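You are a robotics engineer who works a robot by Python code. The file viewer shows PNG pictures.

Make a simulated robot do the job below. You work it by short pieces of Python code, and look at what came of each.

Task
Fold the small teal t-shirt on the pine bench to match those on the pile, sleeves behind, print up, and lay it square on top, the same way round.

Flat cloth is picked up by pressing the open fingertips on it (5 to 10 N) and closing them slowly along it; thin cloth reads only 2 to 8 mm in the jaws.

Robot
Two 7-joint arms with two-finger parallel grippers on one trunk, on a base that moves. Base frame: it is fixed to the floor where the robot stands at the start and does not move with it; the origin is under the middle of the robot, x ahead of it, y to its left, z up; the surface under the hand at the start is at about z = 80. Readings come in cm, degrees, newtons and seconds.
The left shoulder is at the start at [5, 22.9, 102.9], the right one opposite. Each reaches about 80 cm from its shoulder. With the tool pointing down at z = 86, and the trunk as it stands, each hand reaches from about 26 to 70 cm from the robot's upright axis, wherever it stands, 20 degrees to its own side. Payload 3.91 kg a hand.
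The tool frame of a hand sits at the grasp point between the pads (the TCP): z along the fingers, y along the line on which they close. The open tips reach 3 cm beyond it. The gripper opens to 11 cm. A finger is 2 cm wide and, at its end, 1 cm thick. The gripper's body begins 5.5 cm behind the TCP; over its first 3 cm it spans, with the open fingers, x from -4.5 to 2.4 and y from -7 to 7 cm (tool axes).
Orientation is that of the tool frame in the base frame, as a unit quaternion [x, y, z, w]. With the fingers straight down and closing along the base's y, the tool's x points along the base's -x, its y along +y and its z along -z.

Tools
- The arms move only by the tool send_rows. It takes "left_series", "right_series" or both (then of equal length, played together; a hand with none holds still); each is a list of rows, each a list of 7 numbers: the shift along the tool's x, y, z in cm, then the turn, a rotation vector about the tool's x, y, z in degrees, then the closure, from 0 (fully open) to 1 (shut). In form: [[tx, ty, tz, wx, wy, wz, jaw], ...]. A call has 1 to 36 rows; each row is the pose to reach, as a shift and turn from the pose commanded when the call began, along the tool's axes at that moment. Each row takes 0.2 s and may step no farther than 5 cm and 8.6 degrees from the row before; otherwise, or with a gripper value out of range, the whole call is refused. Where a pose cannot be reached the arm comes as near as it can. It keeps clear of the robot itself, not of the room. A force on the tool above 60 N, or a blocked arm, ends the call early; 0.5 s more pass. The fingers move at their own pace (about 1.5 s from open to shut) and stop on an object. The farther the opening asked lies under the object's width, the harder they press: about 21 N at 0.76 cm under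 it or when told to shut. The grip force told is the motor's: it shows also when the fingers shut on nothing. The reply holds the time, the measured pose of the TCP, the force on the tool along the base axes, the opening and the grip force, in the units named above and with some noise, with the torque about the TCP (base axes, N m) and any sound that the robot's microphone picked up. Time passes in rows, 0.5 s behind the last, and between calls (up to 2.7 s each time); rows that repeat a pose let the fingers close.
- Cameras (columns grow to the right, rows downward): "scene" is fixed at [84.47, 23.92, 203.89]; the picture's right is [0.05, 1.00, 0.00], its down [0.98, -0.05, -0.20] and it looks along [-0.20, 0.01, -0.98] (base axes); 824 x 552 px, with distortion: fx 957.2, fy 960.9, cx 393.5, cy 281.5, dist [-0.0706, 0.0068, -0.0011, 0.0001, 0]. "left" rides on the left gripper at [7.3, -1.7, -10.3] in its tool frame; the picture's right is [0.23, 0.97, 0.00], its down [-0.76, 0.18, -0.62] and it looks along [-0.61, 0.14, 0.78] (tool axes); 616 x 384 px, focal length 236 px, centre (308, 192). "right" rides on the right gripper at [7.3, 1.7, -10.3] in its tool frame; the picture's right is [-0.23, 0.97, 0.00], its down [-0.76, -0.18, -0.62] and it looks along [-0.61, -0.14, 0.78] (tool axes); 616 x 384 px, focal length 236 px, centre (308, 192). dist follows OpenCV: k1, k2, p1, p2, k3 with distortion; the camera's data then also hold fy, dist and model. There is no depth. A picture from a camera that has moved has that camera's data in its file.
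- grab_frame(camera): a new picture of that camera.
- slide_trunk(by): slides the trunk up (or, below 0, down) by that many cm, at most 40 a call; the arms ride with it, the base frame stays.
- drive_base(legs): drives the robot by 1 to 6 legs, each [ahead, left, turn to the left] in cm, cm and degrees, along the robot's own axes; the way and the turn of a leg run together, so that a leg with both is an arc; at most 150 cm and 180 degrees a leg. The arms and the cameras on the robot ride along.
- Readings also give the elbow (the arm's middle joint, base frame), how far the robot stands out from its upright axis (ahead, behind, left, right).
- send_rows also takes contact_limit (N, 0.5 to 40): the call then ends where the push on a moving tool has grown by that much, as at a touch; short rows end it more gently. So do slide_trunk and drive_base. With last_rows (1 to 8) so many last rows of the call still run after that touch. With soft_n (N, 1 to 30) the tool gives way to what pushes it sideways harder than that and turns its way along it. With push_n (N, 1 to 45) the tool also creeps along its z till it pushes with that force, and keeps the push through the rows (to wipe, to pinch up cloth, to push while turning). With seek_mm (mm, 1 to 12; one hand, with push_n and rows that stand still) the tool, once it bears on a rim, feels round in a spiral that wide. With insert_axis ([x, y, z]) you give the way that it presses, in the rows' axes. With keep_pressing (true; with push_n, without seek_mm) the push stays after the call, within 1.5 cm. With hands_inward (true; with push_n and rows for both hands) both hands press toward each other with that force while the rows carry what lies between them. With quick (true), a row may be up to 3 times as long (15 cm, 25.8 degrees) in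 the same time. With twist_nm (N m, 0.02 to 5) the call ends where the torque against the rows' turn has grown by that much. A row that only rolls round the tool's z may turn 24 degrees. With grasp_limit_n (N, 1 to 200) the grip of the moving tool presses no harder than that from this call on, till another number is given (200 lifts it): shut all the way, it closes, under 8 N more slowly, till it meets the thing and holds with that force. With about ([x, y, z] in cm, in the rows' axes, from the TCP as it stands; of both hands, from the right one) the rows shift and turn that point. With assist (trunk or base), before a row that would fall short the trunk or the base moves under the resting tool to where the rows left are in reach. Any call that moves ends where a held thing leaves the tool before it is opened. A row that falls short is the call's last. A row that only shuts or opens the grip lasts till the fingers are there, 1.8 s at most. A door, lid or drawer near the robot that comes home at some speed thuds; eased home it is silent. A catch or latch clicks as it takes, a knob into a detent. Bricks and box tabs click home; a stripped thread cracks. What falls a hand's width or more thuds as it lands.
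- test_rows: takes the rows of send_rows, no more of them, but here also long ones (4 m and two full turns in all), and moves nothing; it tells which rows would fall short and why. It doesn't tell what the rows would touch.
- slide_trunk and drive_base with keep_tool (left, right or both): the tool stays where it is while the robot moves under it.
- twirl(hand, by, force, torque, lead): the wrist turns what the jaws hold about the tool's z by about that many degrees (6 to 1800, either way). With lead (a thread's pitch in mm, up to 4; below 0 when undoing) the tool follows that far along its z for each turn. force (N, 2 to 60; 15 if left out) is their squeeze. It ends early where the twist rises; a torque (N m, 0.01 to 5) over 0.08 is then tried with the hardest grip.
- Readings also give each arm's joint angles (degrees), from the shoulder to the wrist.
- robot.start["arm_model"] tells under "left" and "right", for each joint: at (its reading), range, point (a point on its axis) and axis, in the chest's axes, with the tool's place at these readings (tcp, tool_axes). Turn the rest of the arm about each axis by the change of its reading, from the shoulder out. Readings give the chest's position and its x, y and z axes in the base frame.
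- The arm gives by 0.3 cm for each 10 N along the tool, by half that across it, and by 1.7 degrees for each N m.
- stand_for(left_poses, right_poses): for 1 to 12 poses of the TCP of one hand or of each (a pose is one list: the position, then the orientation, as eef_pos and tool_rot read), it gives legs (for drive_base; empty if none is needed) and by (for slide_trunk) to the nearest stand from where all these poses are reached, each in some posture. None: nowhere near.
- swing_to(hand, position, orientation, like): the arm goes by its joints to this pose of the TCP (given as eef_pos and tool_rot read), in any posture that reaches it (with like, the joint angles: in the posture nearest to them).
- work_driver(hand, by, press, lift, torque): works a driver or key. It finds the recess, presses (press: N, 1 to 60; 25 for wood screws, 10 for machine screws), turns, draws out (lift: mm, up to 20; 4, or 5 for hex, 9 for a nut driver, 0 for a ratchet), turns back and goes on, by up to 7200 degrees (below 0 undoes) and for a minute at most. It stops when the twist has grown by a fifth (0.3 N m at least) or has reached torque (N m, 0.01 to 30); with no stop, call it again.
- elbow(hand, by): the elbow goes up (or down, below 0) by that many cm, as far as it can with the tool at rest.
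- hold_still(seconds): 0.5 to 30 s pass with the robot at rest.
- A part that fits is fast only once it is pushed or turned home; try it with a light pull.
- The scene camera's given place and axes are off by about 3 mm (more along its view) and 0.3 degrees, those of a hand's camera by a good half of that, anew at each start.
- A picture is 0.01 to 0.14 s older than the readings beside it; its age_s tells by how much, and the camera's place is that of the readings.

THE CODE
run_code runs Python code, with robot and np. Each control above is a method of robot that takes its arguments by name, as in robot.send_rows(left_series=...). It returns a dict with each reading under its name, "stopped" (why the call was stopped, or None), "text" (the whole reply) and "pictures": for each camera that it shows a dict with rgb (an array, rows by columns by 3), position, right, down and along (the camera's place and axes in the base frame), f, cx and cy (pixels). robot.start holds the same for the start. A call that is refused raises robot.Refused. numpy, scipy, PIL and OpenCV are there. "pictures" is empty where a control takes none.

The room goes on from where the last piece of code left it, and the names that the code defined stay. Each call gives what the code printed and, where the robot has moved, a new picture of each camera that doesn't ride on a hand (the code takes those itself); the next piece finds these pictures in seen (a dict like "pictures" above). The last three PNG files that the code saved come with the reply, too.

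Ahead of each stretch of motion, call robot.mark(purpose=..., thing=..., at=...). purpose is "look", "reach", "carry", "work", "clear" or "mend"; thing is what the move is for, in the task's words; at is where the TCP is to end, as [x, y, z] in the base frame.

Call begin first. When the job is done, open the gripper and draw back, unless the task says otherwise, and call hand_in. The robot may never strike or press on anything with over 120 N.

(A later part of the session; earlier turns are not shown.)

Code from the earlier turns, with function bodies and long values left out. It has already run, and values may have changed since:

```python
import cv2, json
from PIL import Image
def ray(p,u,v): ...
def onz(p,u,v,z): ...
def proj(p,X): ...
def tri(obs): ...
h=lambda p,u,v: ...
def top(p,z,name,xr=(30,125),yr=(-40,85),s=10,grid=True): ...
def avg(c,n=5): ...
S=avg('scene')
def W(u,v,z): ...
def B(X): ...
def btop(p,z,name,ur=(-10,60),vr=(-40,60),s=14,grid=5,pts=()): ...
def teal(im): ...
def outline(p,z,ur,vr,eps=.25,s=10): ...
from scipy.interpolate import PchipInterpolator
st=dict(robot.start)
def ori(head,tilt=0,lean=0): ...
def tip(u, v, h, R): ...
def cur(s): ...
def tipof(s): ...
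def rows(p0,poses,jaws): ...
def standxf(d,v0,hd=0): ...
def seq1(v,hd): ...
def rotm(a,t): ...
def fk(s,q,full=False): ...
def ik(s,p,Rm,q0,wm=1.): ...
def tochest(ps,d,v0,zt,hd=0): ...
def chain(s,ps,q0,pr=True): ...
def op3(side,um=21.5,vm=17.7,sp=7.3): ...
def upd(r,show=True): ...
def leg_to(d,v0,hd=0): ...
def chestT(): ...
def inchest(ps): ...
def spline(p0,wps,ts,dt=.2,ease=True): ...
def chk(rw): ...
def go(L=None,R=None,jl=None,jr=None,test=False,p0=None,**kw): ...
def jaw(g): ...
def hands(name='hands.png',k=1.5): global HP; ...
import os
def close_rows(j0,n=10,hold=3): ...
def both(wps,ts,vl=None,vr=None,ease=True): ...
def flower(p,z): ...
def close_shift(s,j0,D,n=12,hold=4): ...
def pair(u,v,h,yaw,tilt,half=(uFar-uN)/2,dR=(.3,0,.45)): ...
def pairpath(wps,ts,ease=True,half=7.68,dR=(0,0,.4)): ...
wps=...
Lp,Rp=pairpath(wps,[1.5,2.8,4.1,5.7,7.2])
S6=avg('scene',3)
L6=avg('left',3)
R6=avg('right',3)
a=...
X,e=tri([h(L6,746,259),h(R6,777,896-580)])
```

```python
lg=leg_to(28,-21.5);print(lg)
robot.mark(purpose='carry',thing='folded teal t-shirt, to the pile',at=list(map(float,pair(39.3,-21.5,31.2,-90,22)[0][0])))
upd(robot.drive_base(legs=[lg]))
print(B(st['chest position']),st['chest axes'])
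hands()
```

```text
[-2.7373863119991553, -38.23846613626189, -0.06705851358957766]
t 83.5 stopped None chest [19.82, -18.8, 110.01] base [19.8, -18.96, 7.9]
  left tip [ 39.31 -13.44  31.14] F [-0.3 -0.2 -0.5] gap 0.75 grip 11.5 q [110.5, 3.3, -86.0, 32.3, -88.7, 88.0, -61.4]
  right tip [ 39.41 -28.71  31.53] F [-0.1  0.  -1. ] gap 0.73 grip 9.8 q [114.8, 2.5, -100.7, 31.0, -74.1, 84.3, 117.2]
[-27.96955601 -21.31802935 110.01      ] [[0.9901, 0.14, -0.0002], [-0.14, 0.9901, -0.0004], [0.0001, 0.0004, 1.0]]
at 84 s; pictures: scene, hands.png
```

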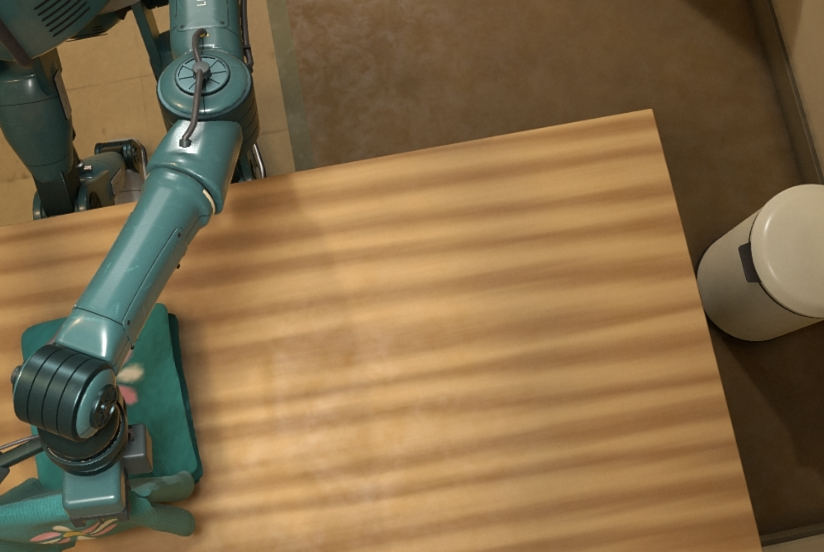

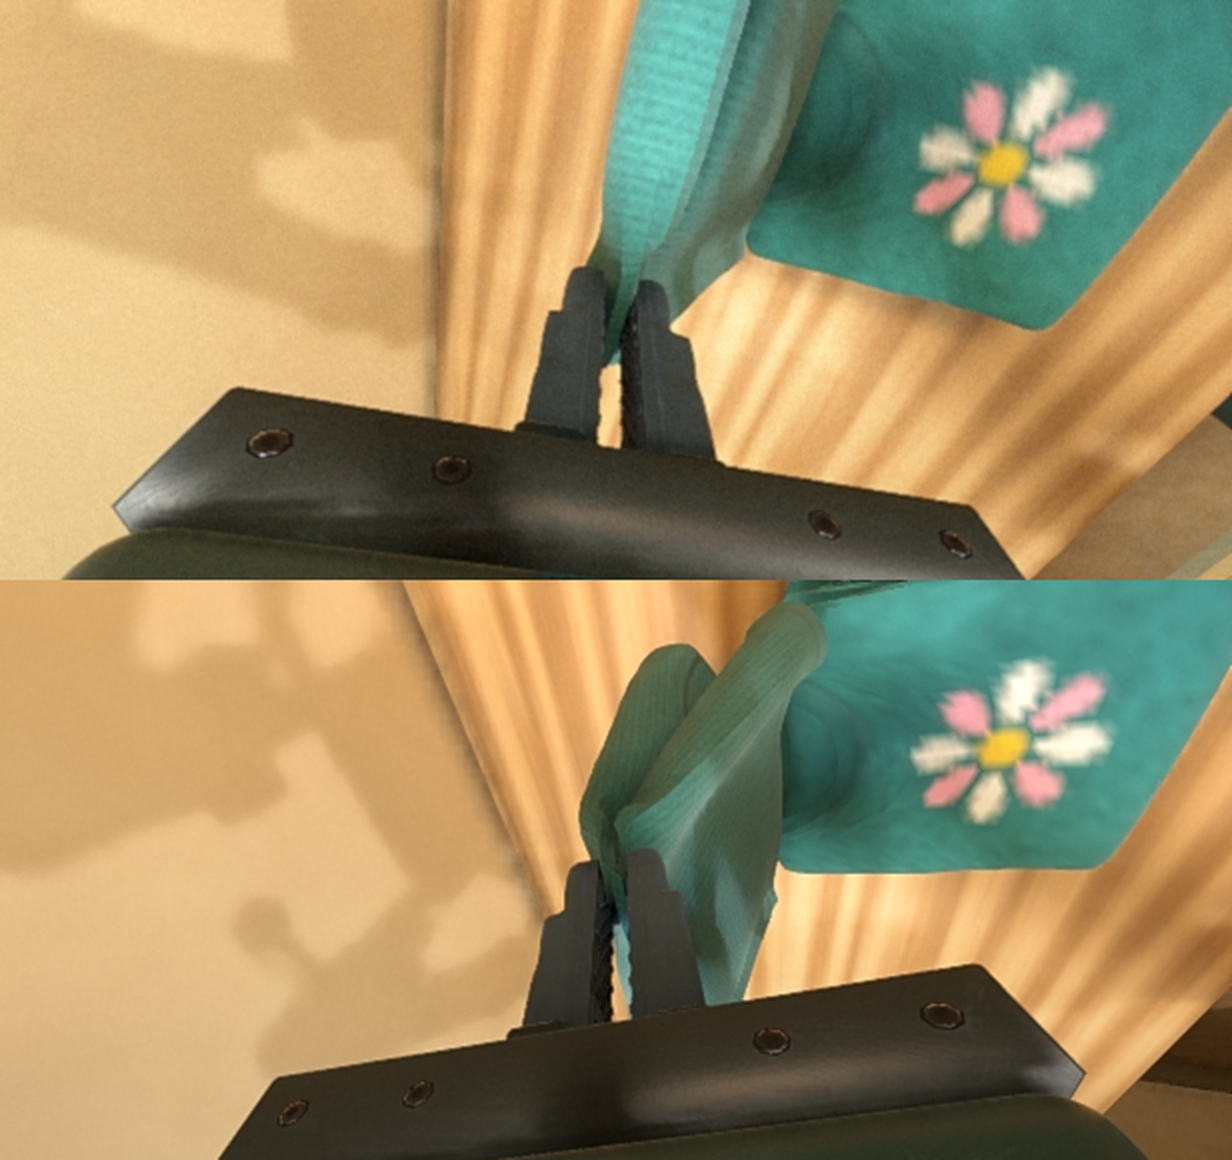

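```python
X,e=tri([h(HP['left'],1003,163),h(HP['right'],1004,168)]);print(B(X),e)
X,e=tri([h(HP['left'],1003,163),h(HP['right'],1004,168),(S,103.8,379.3)]);print(B(X),e)
print(flower(HP['left'],84.9),flower(HP['right'],84.9))
a=[]
for c in('left','right'):
    btop(HP[c],84.9,'t.png',(8,48),(-36,-6),22,grid=2);a.append(np.array(Image.open('t.png')))
os.remove('t.png');Image.fromarray(np.hstack(a)).save('h.png')
```

```text
[ 23.95842381 -20.82720127  85.61      ] [np.float64(0.07), np.float64(0.07)]
[ 23.98718613 -20.91189324  85.87      ] [np.float64(0.15), np.float64(0.04), np.float64(0.12)]
[array([ 23.83, -20.78,  84.9 ])] [array([ 23.77, -20.51,  84.9 ])]
at 84 s; pictures: h.png
```

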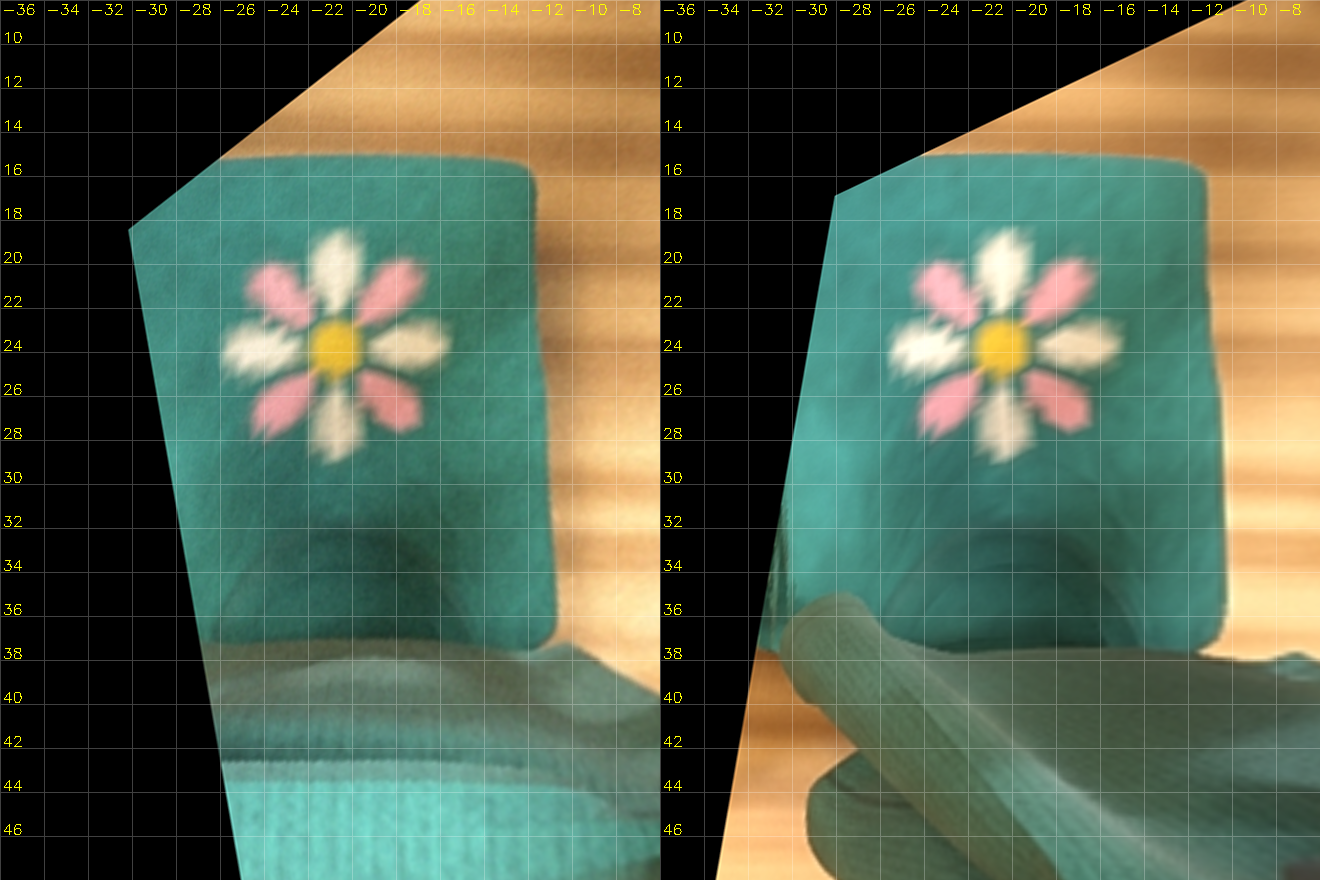

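```python
wps=[(39.35,-21.07,31.15,-90,22),(44.2,-20.8,28.4,-90,32),(44.4,-20.7,25.0,-90,36),(36.5,-20.8,23.7,-90,36),(27.5,-21,15.9,-90,38),(20.3,-21.1,9.0,-90,40),(17.6,-21.1,7.1,-90,40)]
Lp,Rp=pairpath(wps,[1.1,1.9,3.2,4.9,6.4,7.2],half=7.64)
robot.mark(purpose='carry',thing='folded teal t-shirt, onto the pile',at=list(map(float,Lp[-1][0])))
go(Lp,Rp,1,1)
hands()
S7=robot.grab_frame(camera='scene')['pictures']['scene']
print(flower(S7,87),flower(HP['left'],87),flower(HP['right'],87))
btop(S7,86.5,'pile.png',(8,48),(-38,-4),30)
```

```text
{'left_series': (36, np.float64(1.9), np.float64(2.01)), 'right_series': (36, np.float64(1.9), np.float64(2.01))}
t 91.0 stopped None chest [19.81, -18.85, 109.99] base [19.8, -18.98, 7.9]
  left tip [ 17.65 -13.55   7.13] F [ 1.1 -0.1  1.9] gap 0.78 grip 12.3 q [93.0, 35.4, -106.4, 128.4, -138.9, 76.2, 11.1]
  right tip [ 17.54 -28.85   7.56] F [ 0.8 -0.5 -0.4] gap 0.73 grip 9.7 q [65.2, 35.7, -77.0, 128.7, -146.5, 92.0, 172.6]
[array([ 24.94, -21.72,  87.  ])] [] []
at 91 s; pictures: scene, hands.png, pile.png
```

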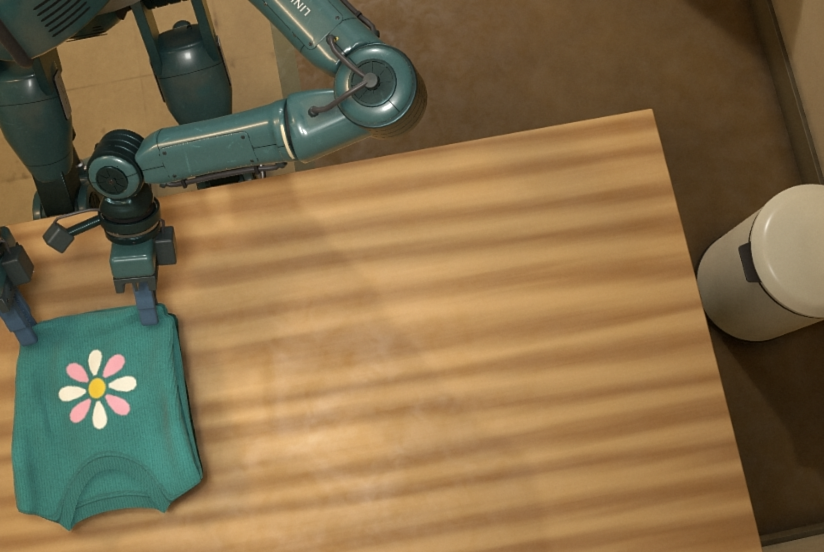

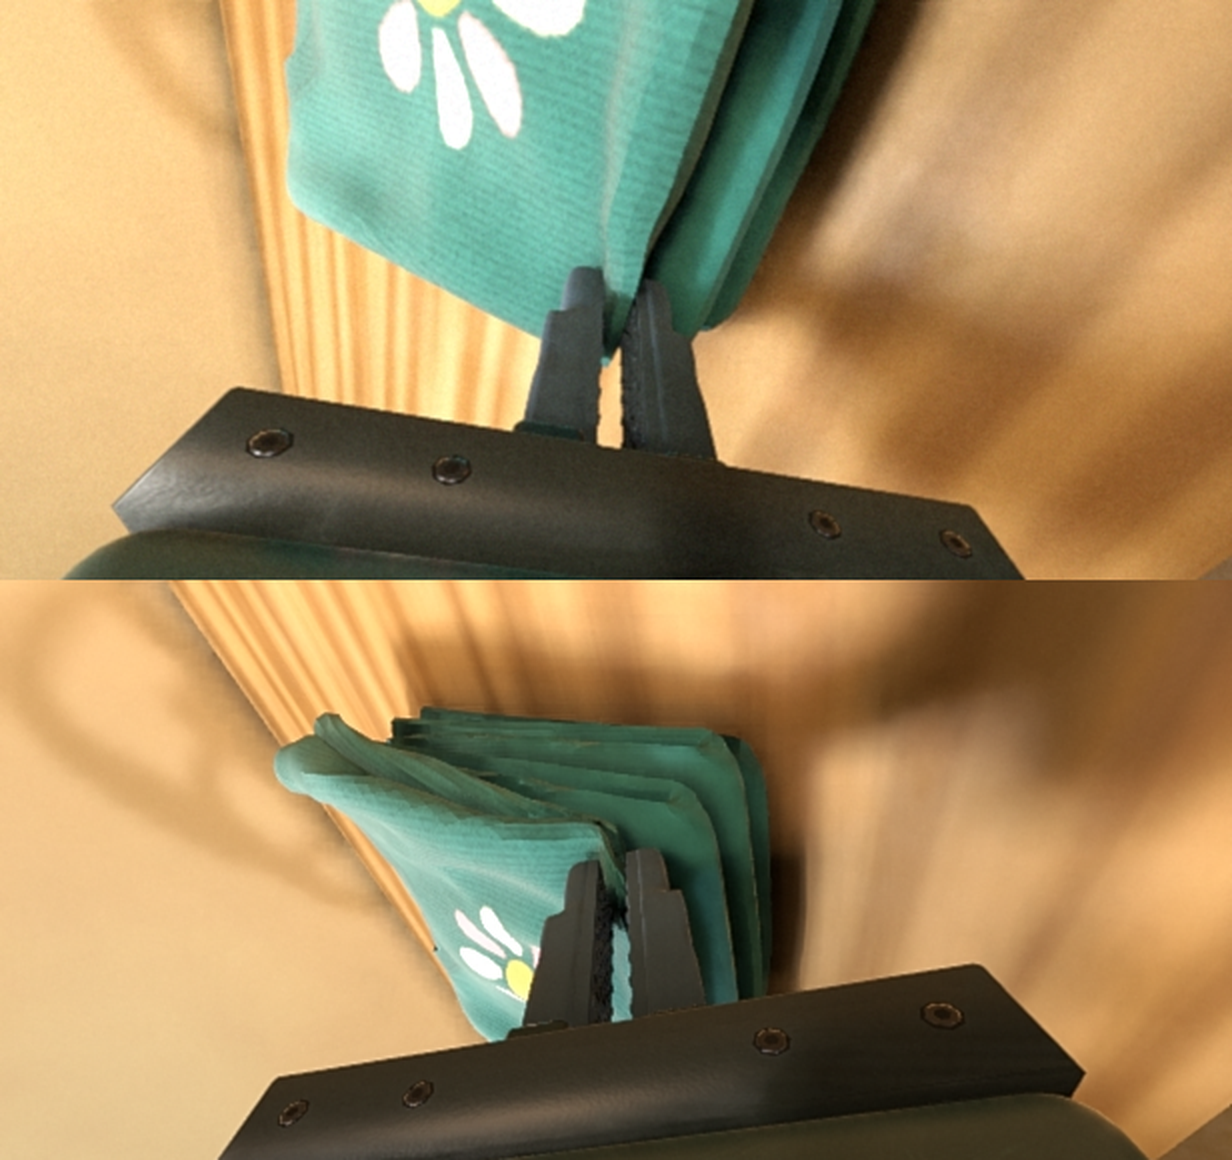

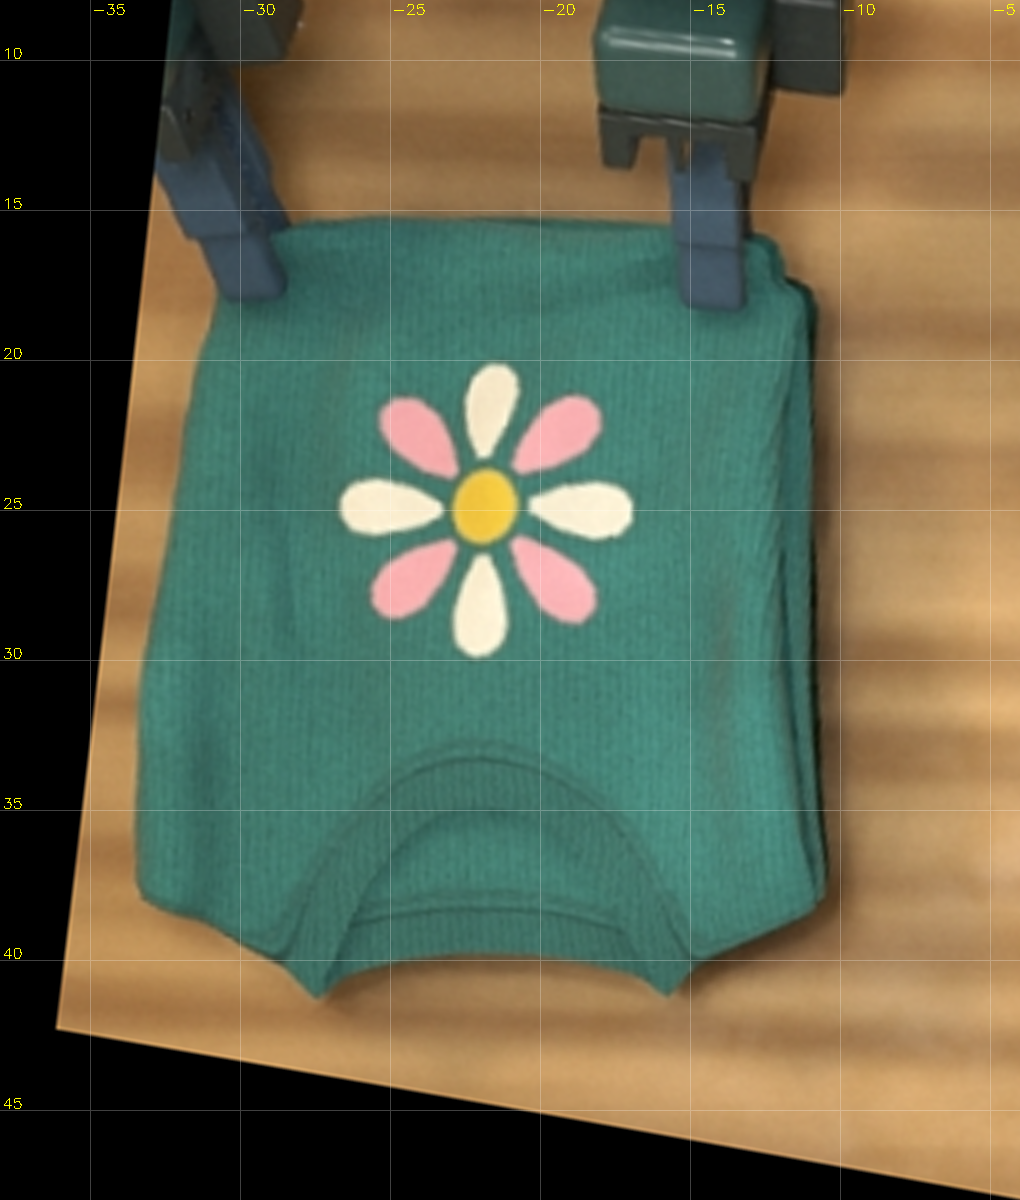

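```python
S7=avg('scene',4);L7=avg('left',4);R7=avg('right',4)
Image.fromarray(cv2.resize(R7['rgb'][40:250,120:400],None,fx=5,fy=5,interpolation=cv2.INTER_CUBIC)).save('r.png')
Image.fromarray(cv2.resize(L7['rgb'][0:210,120:460],None,fx=4,fy=4,interpolation=cv2.INTER_CUBIC)).save('l.png')
Image.fromarray(cv2.resize(S7['rgb'][280:552,0:230],None,fx=4,fy=4,interpolation=cv2.INTER_CUBIC)).save('s.png')
for nm,ob in{'flower':[(S7,96.5,388),h(R7,520,974-580)],'petal+v':[(S7,137,384),h(L7,459,149)],'petal-v':[(S7,58.5,394),h(R7,487,906-580)],
 'sh-v':[(S7,18,510),h(R7,275,765-580)],'sh+v':[(S7,201,479),h(L7,292,200)]}.items():
    X,e=tri(ob);print(nm,B(X).round(1),e)
```

```text
flower [ 25.3 -21.6  88.3] [np.float64(0.28), np.float64(0.28)]
petal+v [ 25.5 -16.5  87.7] [np.float64(0.08), np.float64(0.08)]
petal-v [ 25.1 -26.2  88.3] [np.float64(0.15), np.float64(0.15)]
sh-v [ 37.9 -32.2  89.1] [np.float64(0.13), np.float64(0.13)]
sh+v [ 38.2 -10.6  88.2] [np.float64(0.17), np.float64(0.17)]
at 91 s; pictures: r.png, l.png, s.png
```

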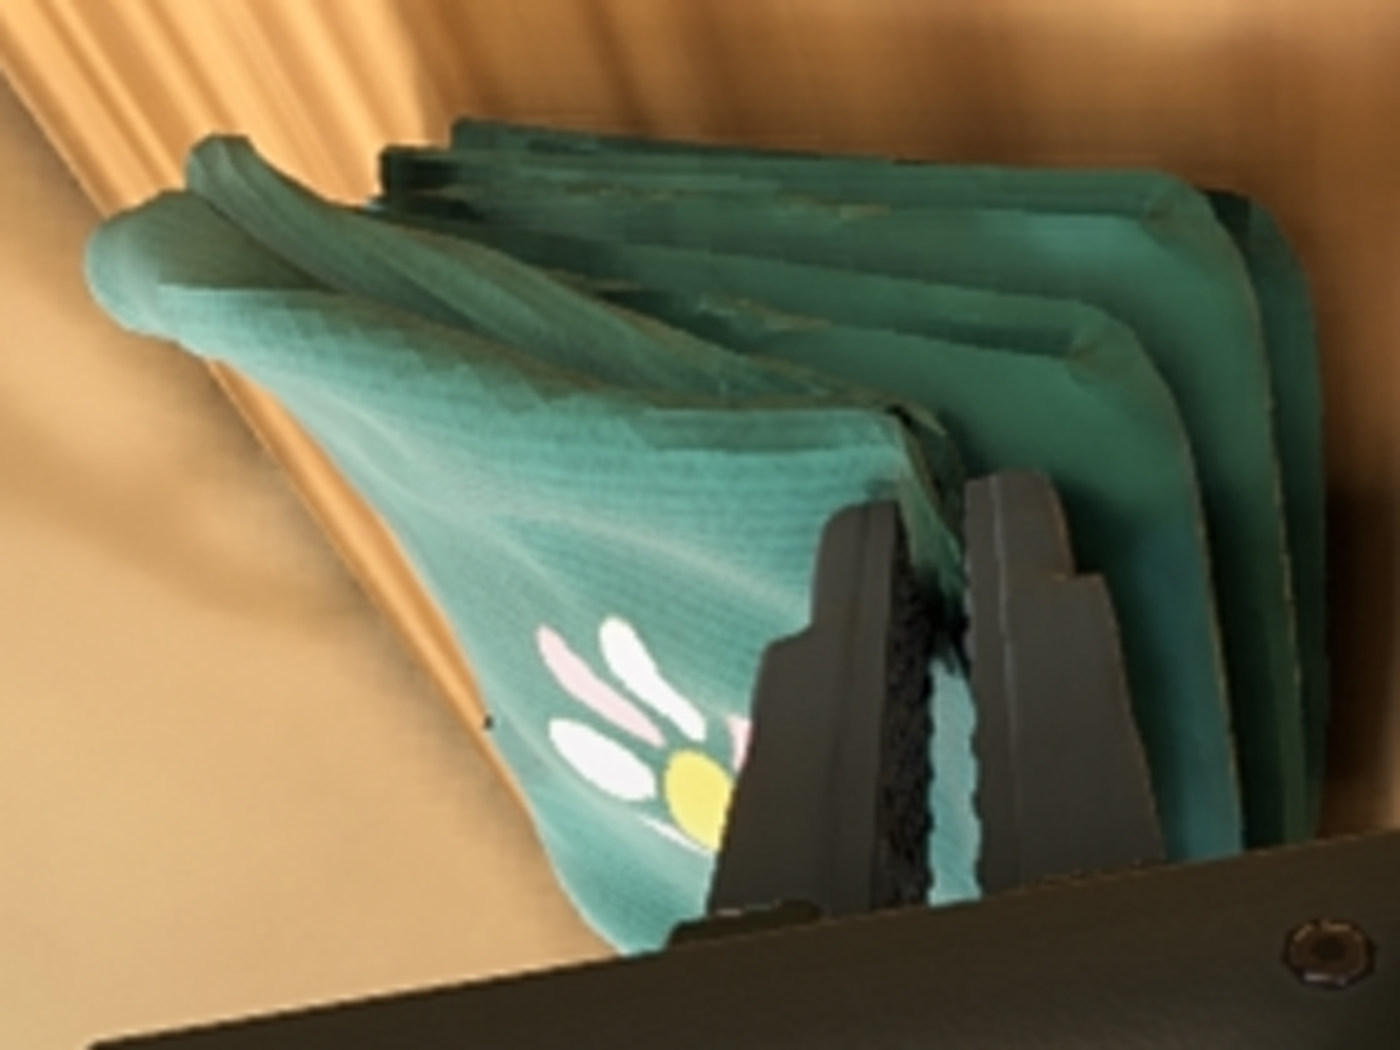

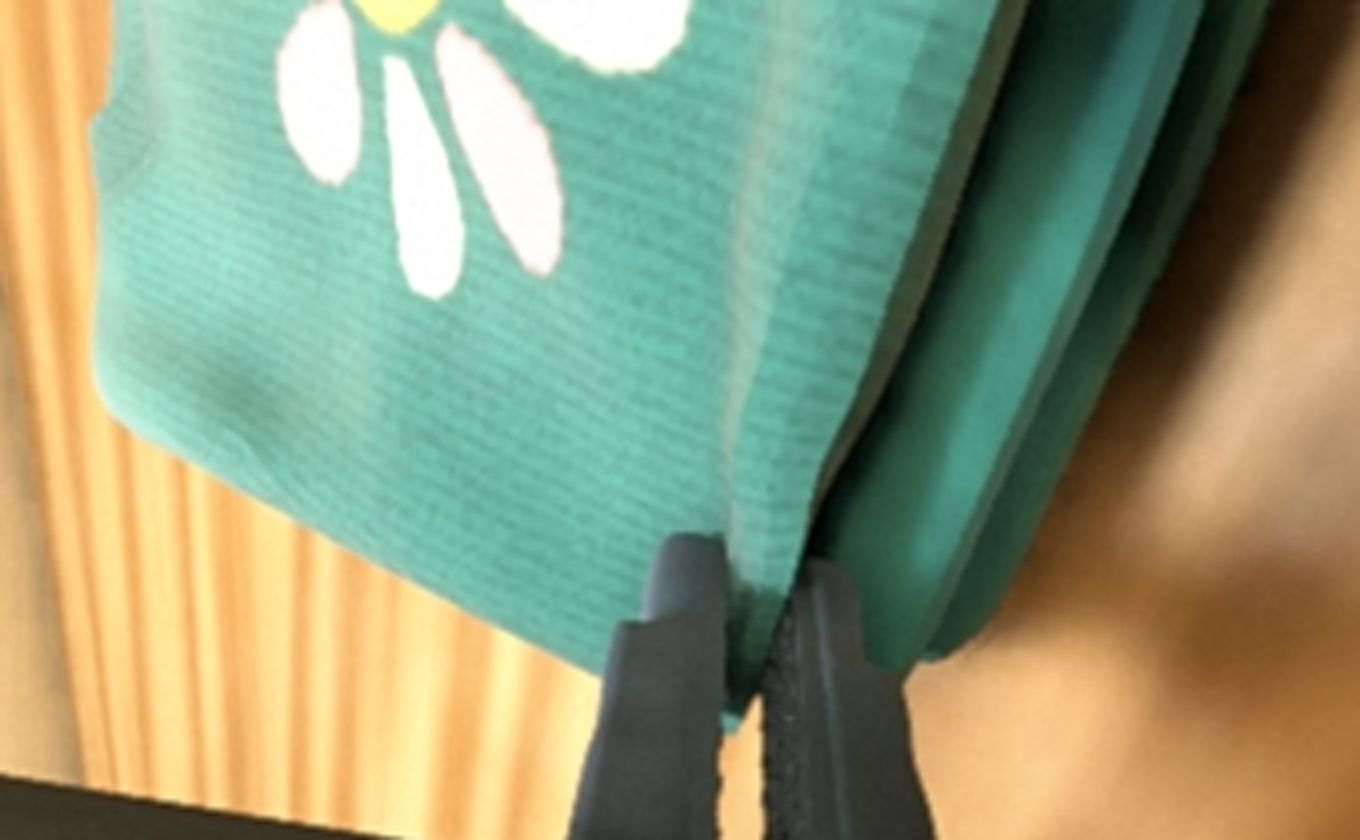

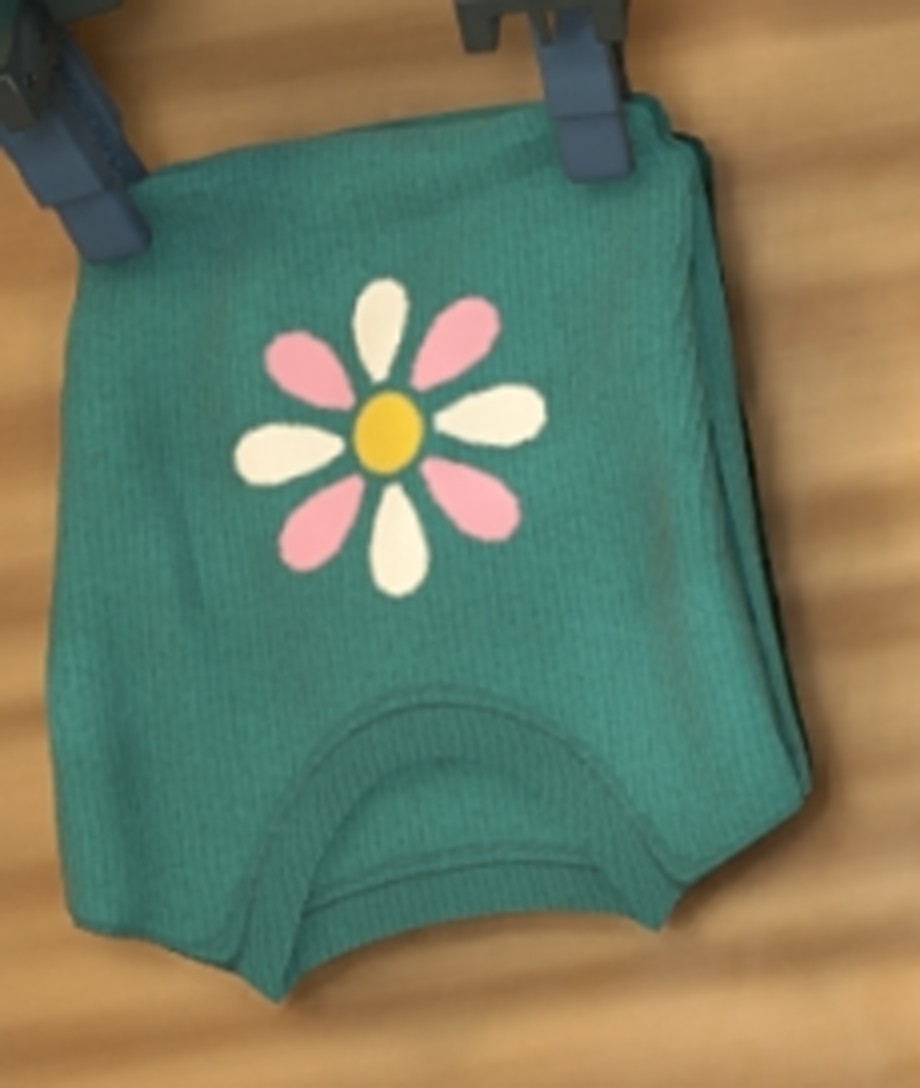

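```python
wps=[(17.6,-21.2,7.13,-90,40),(16.5,-20.95,6.8,-88.2,39)]
Lp,Rp=pairpath(wps,[1.2],half=7.64)
robot.mark(purpose='carry',thing='folded teal t-shirt, square on the pile',at=list(map(float,Lp[-1][0])))
go(Lp,Rp,1,1)
S8=robot.grab_frame(camera='scene')['pictures']['scene']
print(flower(S8,88))
pileol=outline(S,84.9,(8,48),(-38,-9),eps=.1)
btop(S8,87.5,'pile.png',(8,48),(-38,-4),30,pts=pileol)
```

```text
{'left_series': (6, np.float64(0.27), np.float64(0.4)), 'right_series': (6, np.float64(0.18), np.float64(0.4))}
t 92.8 stopped None chest [19.8, -18.86, 109.99] base [19.8, -18.98, 7.9]
  left tip [ 16.28 -13.35   6.89] F [ 2.  -0.3  2.7] gap 0.83 grip 13.2 q [92.3, 35.7, -106.1, 130.7, -139.0, 78.1, 13.7]
  right tip [ 16.78 -28.56   7.24] F [ 0.9 -0.7  1. ] gap 0.75 grip 11.4 q [65.0, 35.3, -77.4, 129.3, -146.1, 92.5, 171.9]
[array([ 23.96, -21.09,  88.  ])]
at 93 s; pictures: scene, pile.png
```

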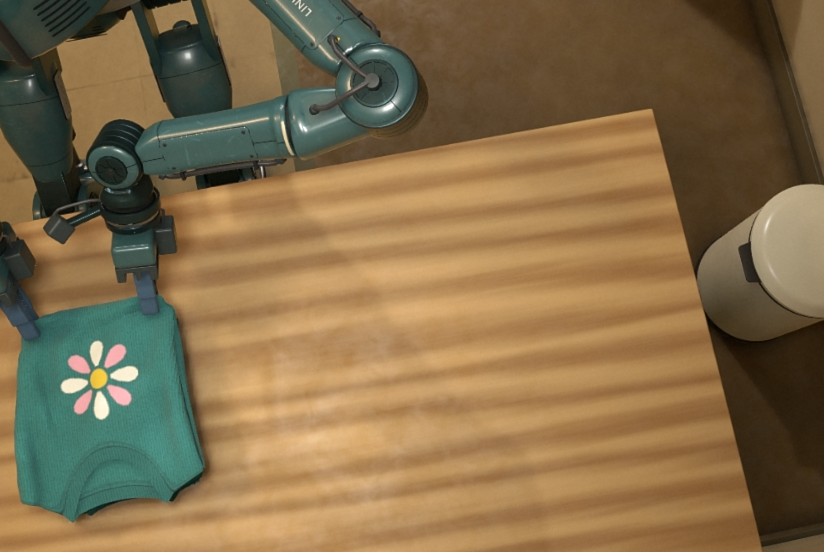

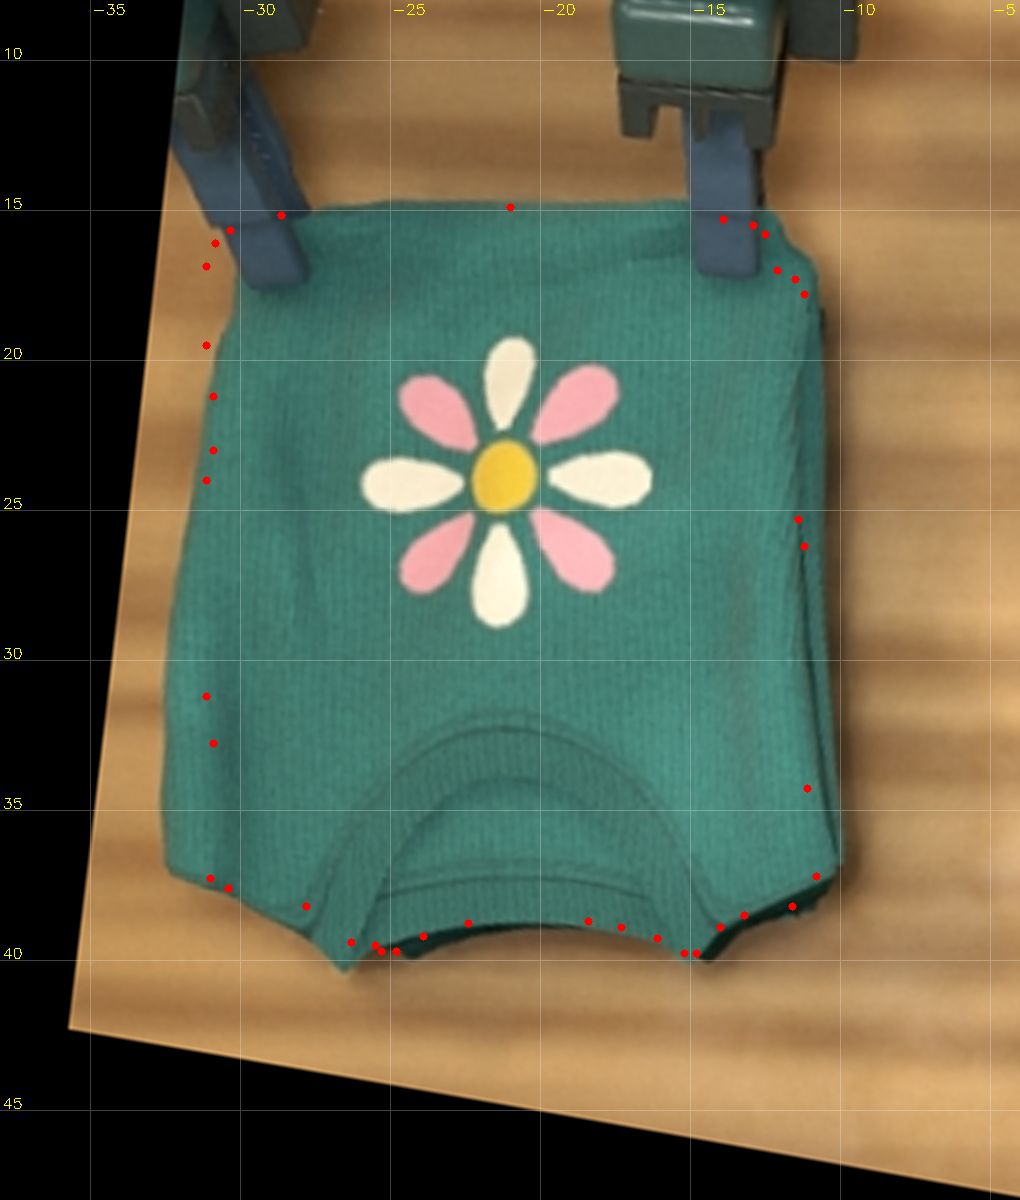

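```python
def one(s,u,v,hh,tilt):
    i=0 if s=='left' else 1
    return tip(u,v,hh,pair(0,0,0,-88.2,tilt)[i][1])
tl,tr=tipof('left'),tipof('right')
rel=[(-.05,0,.25,39),(-.2,0,.75,39),(-2.4,0,3.0,37),(-3.4,1.5,7,30),(-1.5,7,15,20)]
ts=[.4,.8,1.8,2.6,3.8]
Lp=spline(cur('left'),[one('left',tl[0]+a,tl[1]+b,tl[2]+c,t) for a,b,c,t in rel],ts,ease=False)
Rp=spline(cur('right'),[one('right',tr[0]+a,tr[1]-b,tr[2]+c,t) for a,b,c,t in rel],ts,ease=False)
jj=[jaw(2.6)]*10+[0.]*9
robot.mark(purpose='clear',thing='folded teal t-shirt on the pile',at=list(map(float,Lp[-1][0])))
r=go(Lp,Rp,jj,jj)
if r:
    hands()
    S9=avg('scene',3);print(flower(S9,88))
    btop(S9,87.5,'pile.png',(8,48),(-38,-4),30,pts=pileol)
```

```text
{'left_series': (19, np.float64(2.06), np.float64(1.75)), 'right_series': (19, np.float64(2.06), np.float64(1.75))}
t 97.0 stopped None chest [19.82, -18.83, 110.28] base [19.8, -18.98, 7.9]
  left tip [14.79 -6.24 21.76] F [-0.  -0.2 -0.1] gap 11.0 grip 0.0 q [109.5, 49.9, -87.6, 121.6, -86.8, 85.8, -16.7]
  right tip [ 15.27 -35.61  22.17] F [-0.3 -0.1 -0.4] gap 11.0 grip 0.2 q [87.5, 43.8, -61.5, 120.4, -95.8, 103.1, 159.9]
[array([ 24.07, -21.11,  88.  ])]
at 97 s; pictures: scene, hands.png, pile.png
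```

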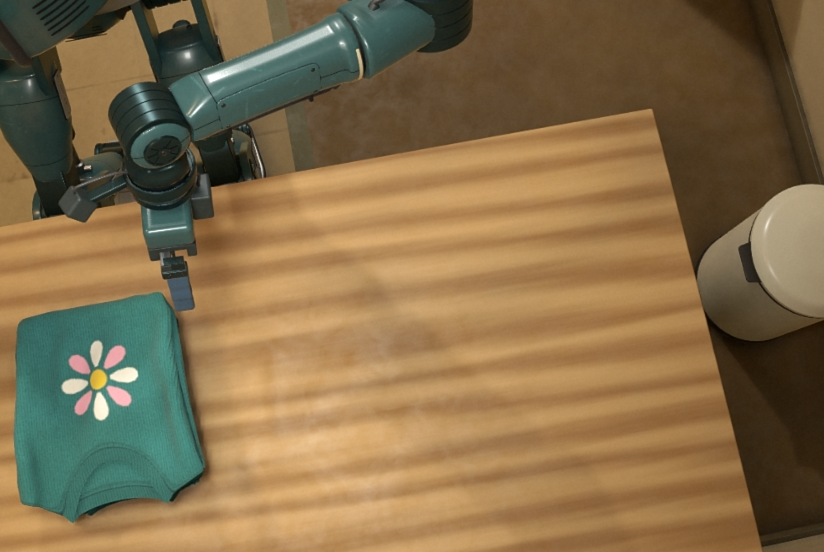

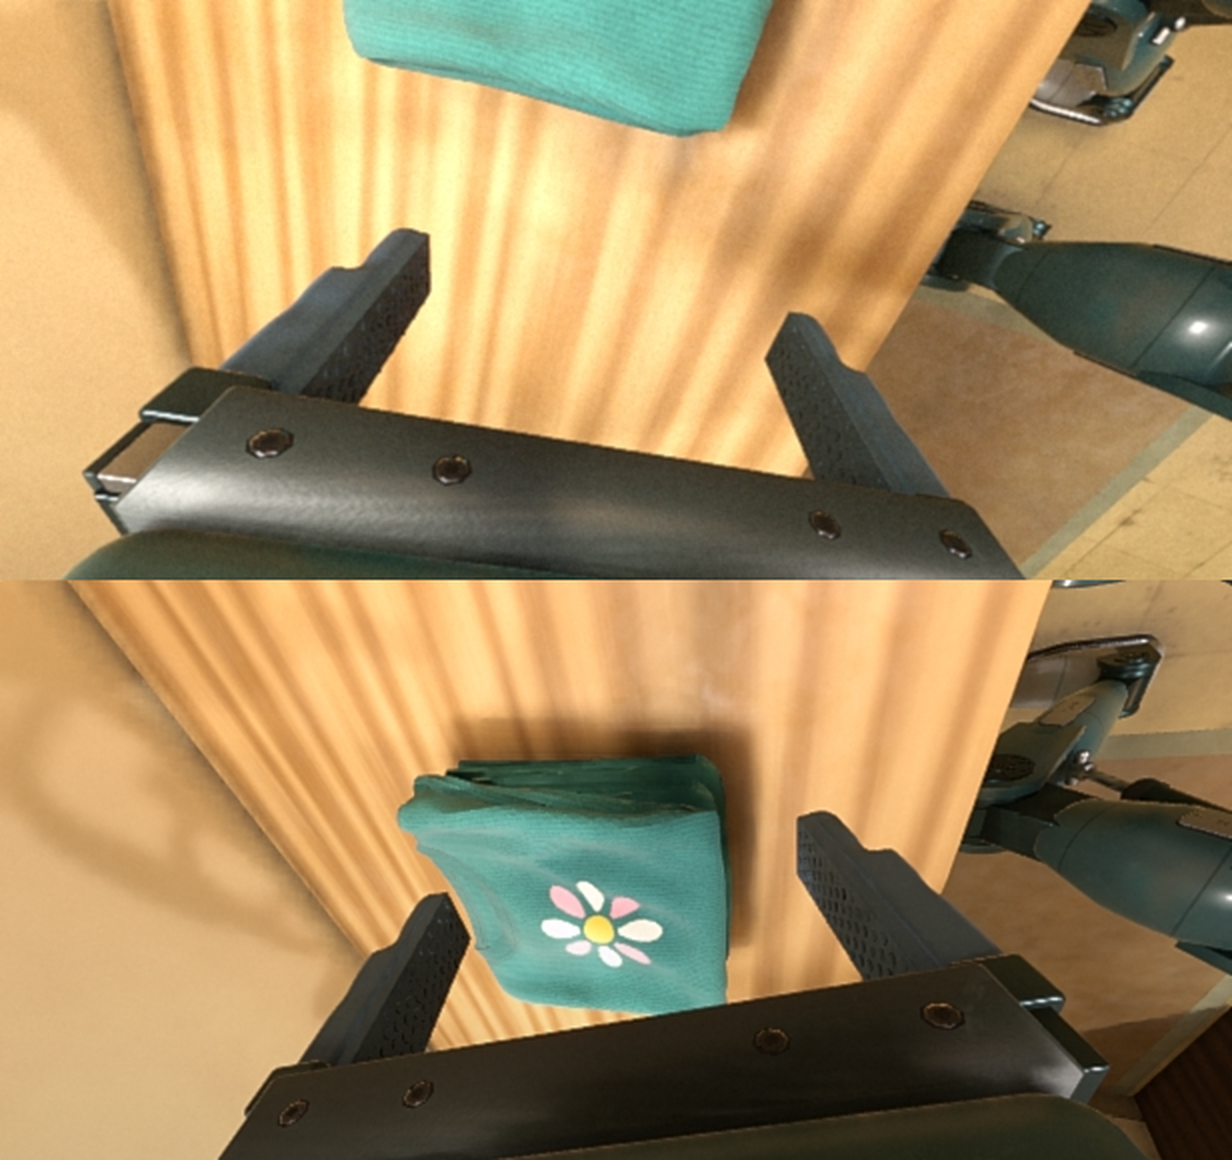

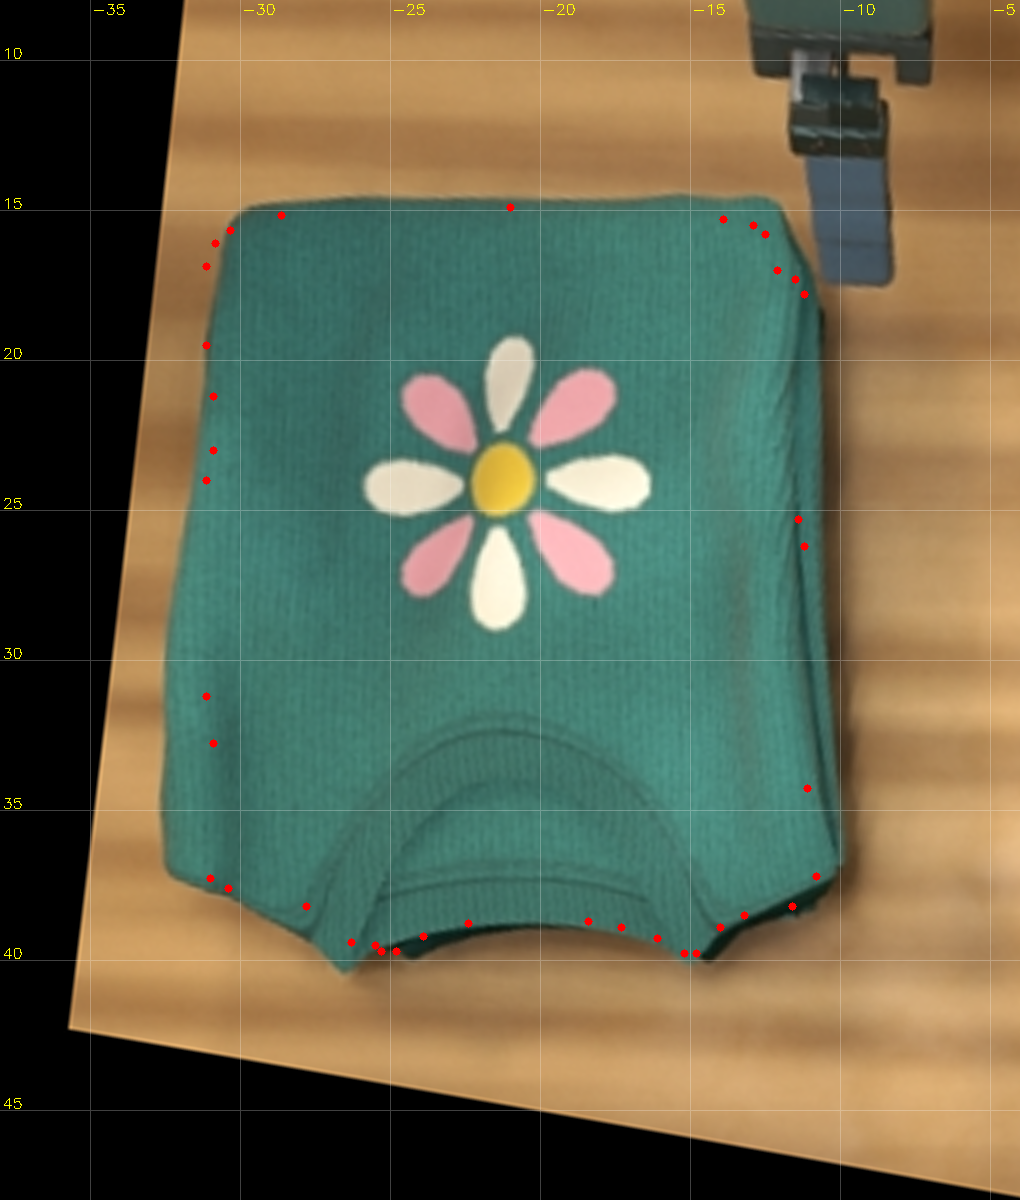

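```python
S9=avg('scene',5);R9=avg('right',5);L9=avg('left',5)
Image.fromarray(cv2.resize(R9['rgb'][70:230,185:385],None,fx=7,fy=7,interpolation=cv2.INTER_CUBIC)).save('r.png')
Image.fromarray(cv2.resize(S9['rgb'][280:552,0:230],None,fx=4,fy=4,interpolation=cv2.INTER_CUBIC)).save('s.png')
def blobs(p,box):
    x0,y0,x1,y1=box;im=p['rgb'][y0:y1,x0:x1].astype(int)
    t=teal(im).astype(np.uint8);cs,_=cv2.findContours(t,cv2.RETR_EXTERNAL,cv2.CHAIN_APPROX_NONE);f=np.zeros_like(t);cv2.drawContours(f,[max(cs,key=cv2.contourArea)],-1,1,-1)
    m=((im[...,0]>165)&(f>0)).astype(np.uint8);n,lab,s,c=cv2.connectedComponentsWithStats(m,connectivity=4)
    return [c[i]+[x0,y0] for i in range(1,n) if s[i,4]>15]
bs=blobs(S9,(0,280,230,552));br=blobs(R9,(185,70,385,230));print(len(bs),len(br))
for a in bs:
    best=min(((tri([(S9,*a),(R9,*b)])) for b in br),key=lambda t:t[1][0]+.3*abs(t[0][2]-88.5));print(B(best[0]).round(1),best[1])
```

```text
9 7
[ 20.9 -20.9  88.3] [np.float64(0.09), np.float64(0.09)]
[ 21.9 -18.7  88.6] [np.float64(0.1), np.float64(0.1)]
[ 21.9 -23.1  88.3] [np.float64(0.08), np.float64(0.08)]
[ 24.8 -18.3  87.6] [np.float64(0.79), np.float64(0.79)]
[ 24.3 -20.6  89.5] [np.float64(0.02), np.float64(0.02)]
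[ 24.3 -24.1  88.2] [np.float64(0.01), np.float64(0.01)]
[ 26.  -18.7  87.4] [np.float64(0.49), np.float64(0.49)]
[ 26.7 -23.3  88.2] [np.float64(0.0), np.float64(0.0)]
[ 27.6 -21.   88.9] [np.float64(0.03), np.float64(0.03)]
at 97 s; pictures: r.png, s.png
```

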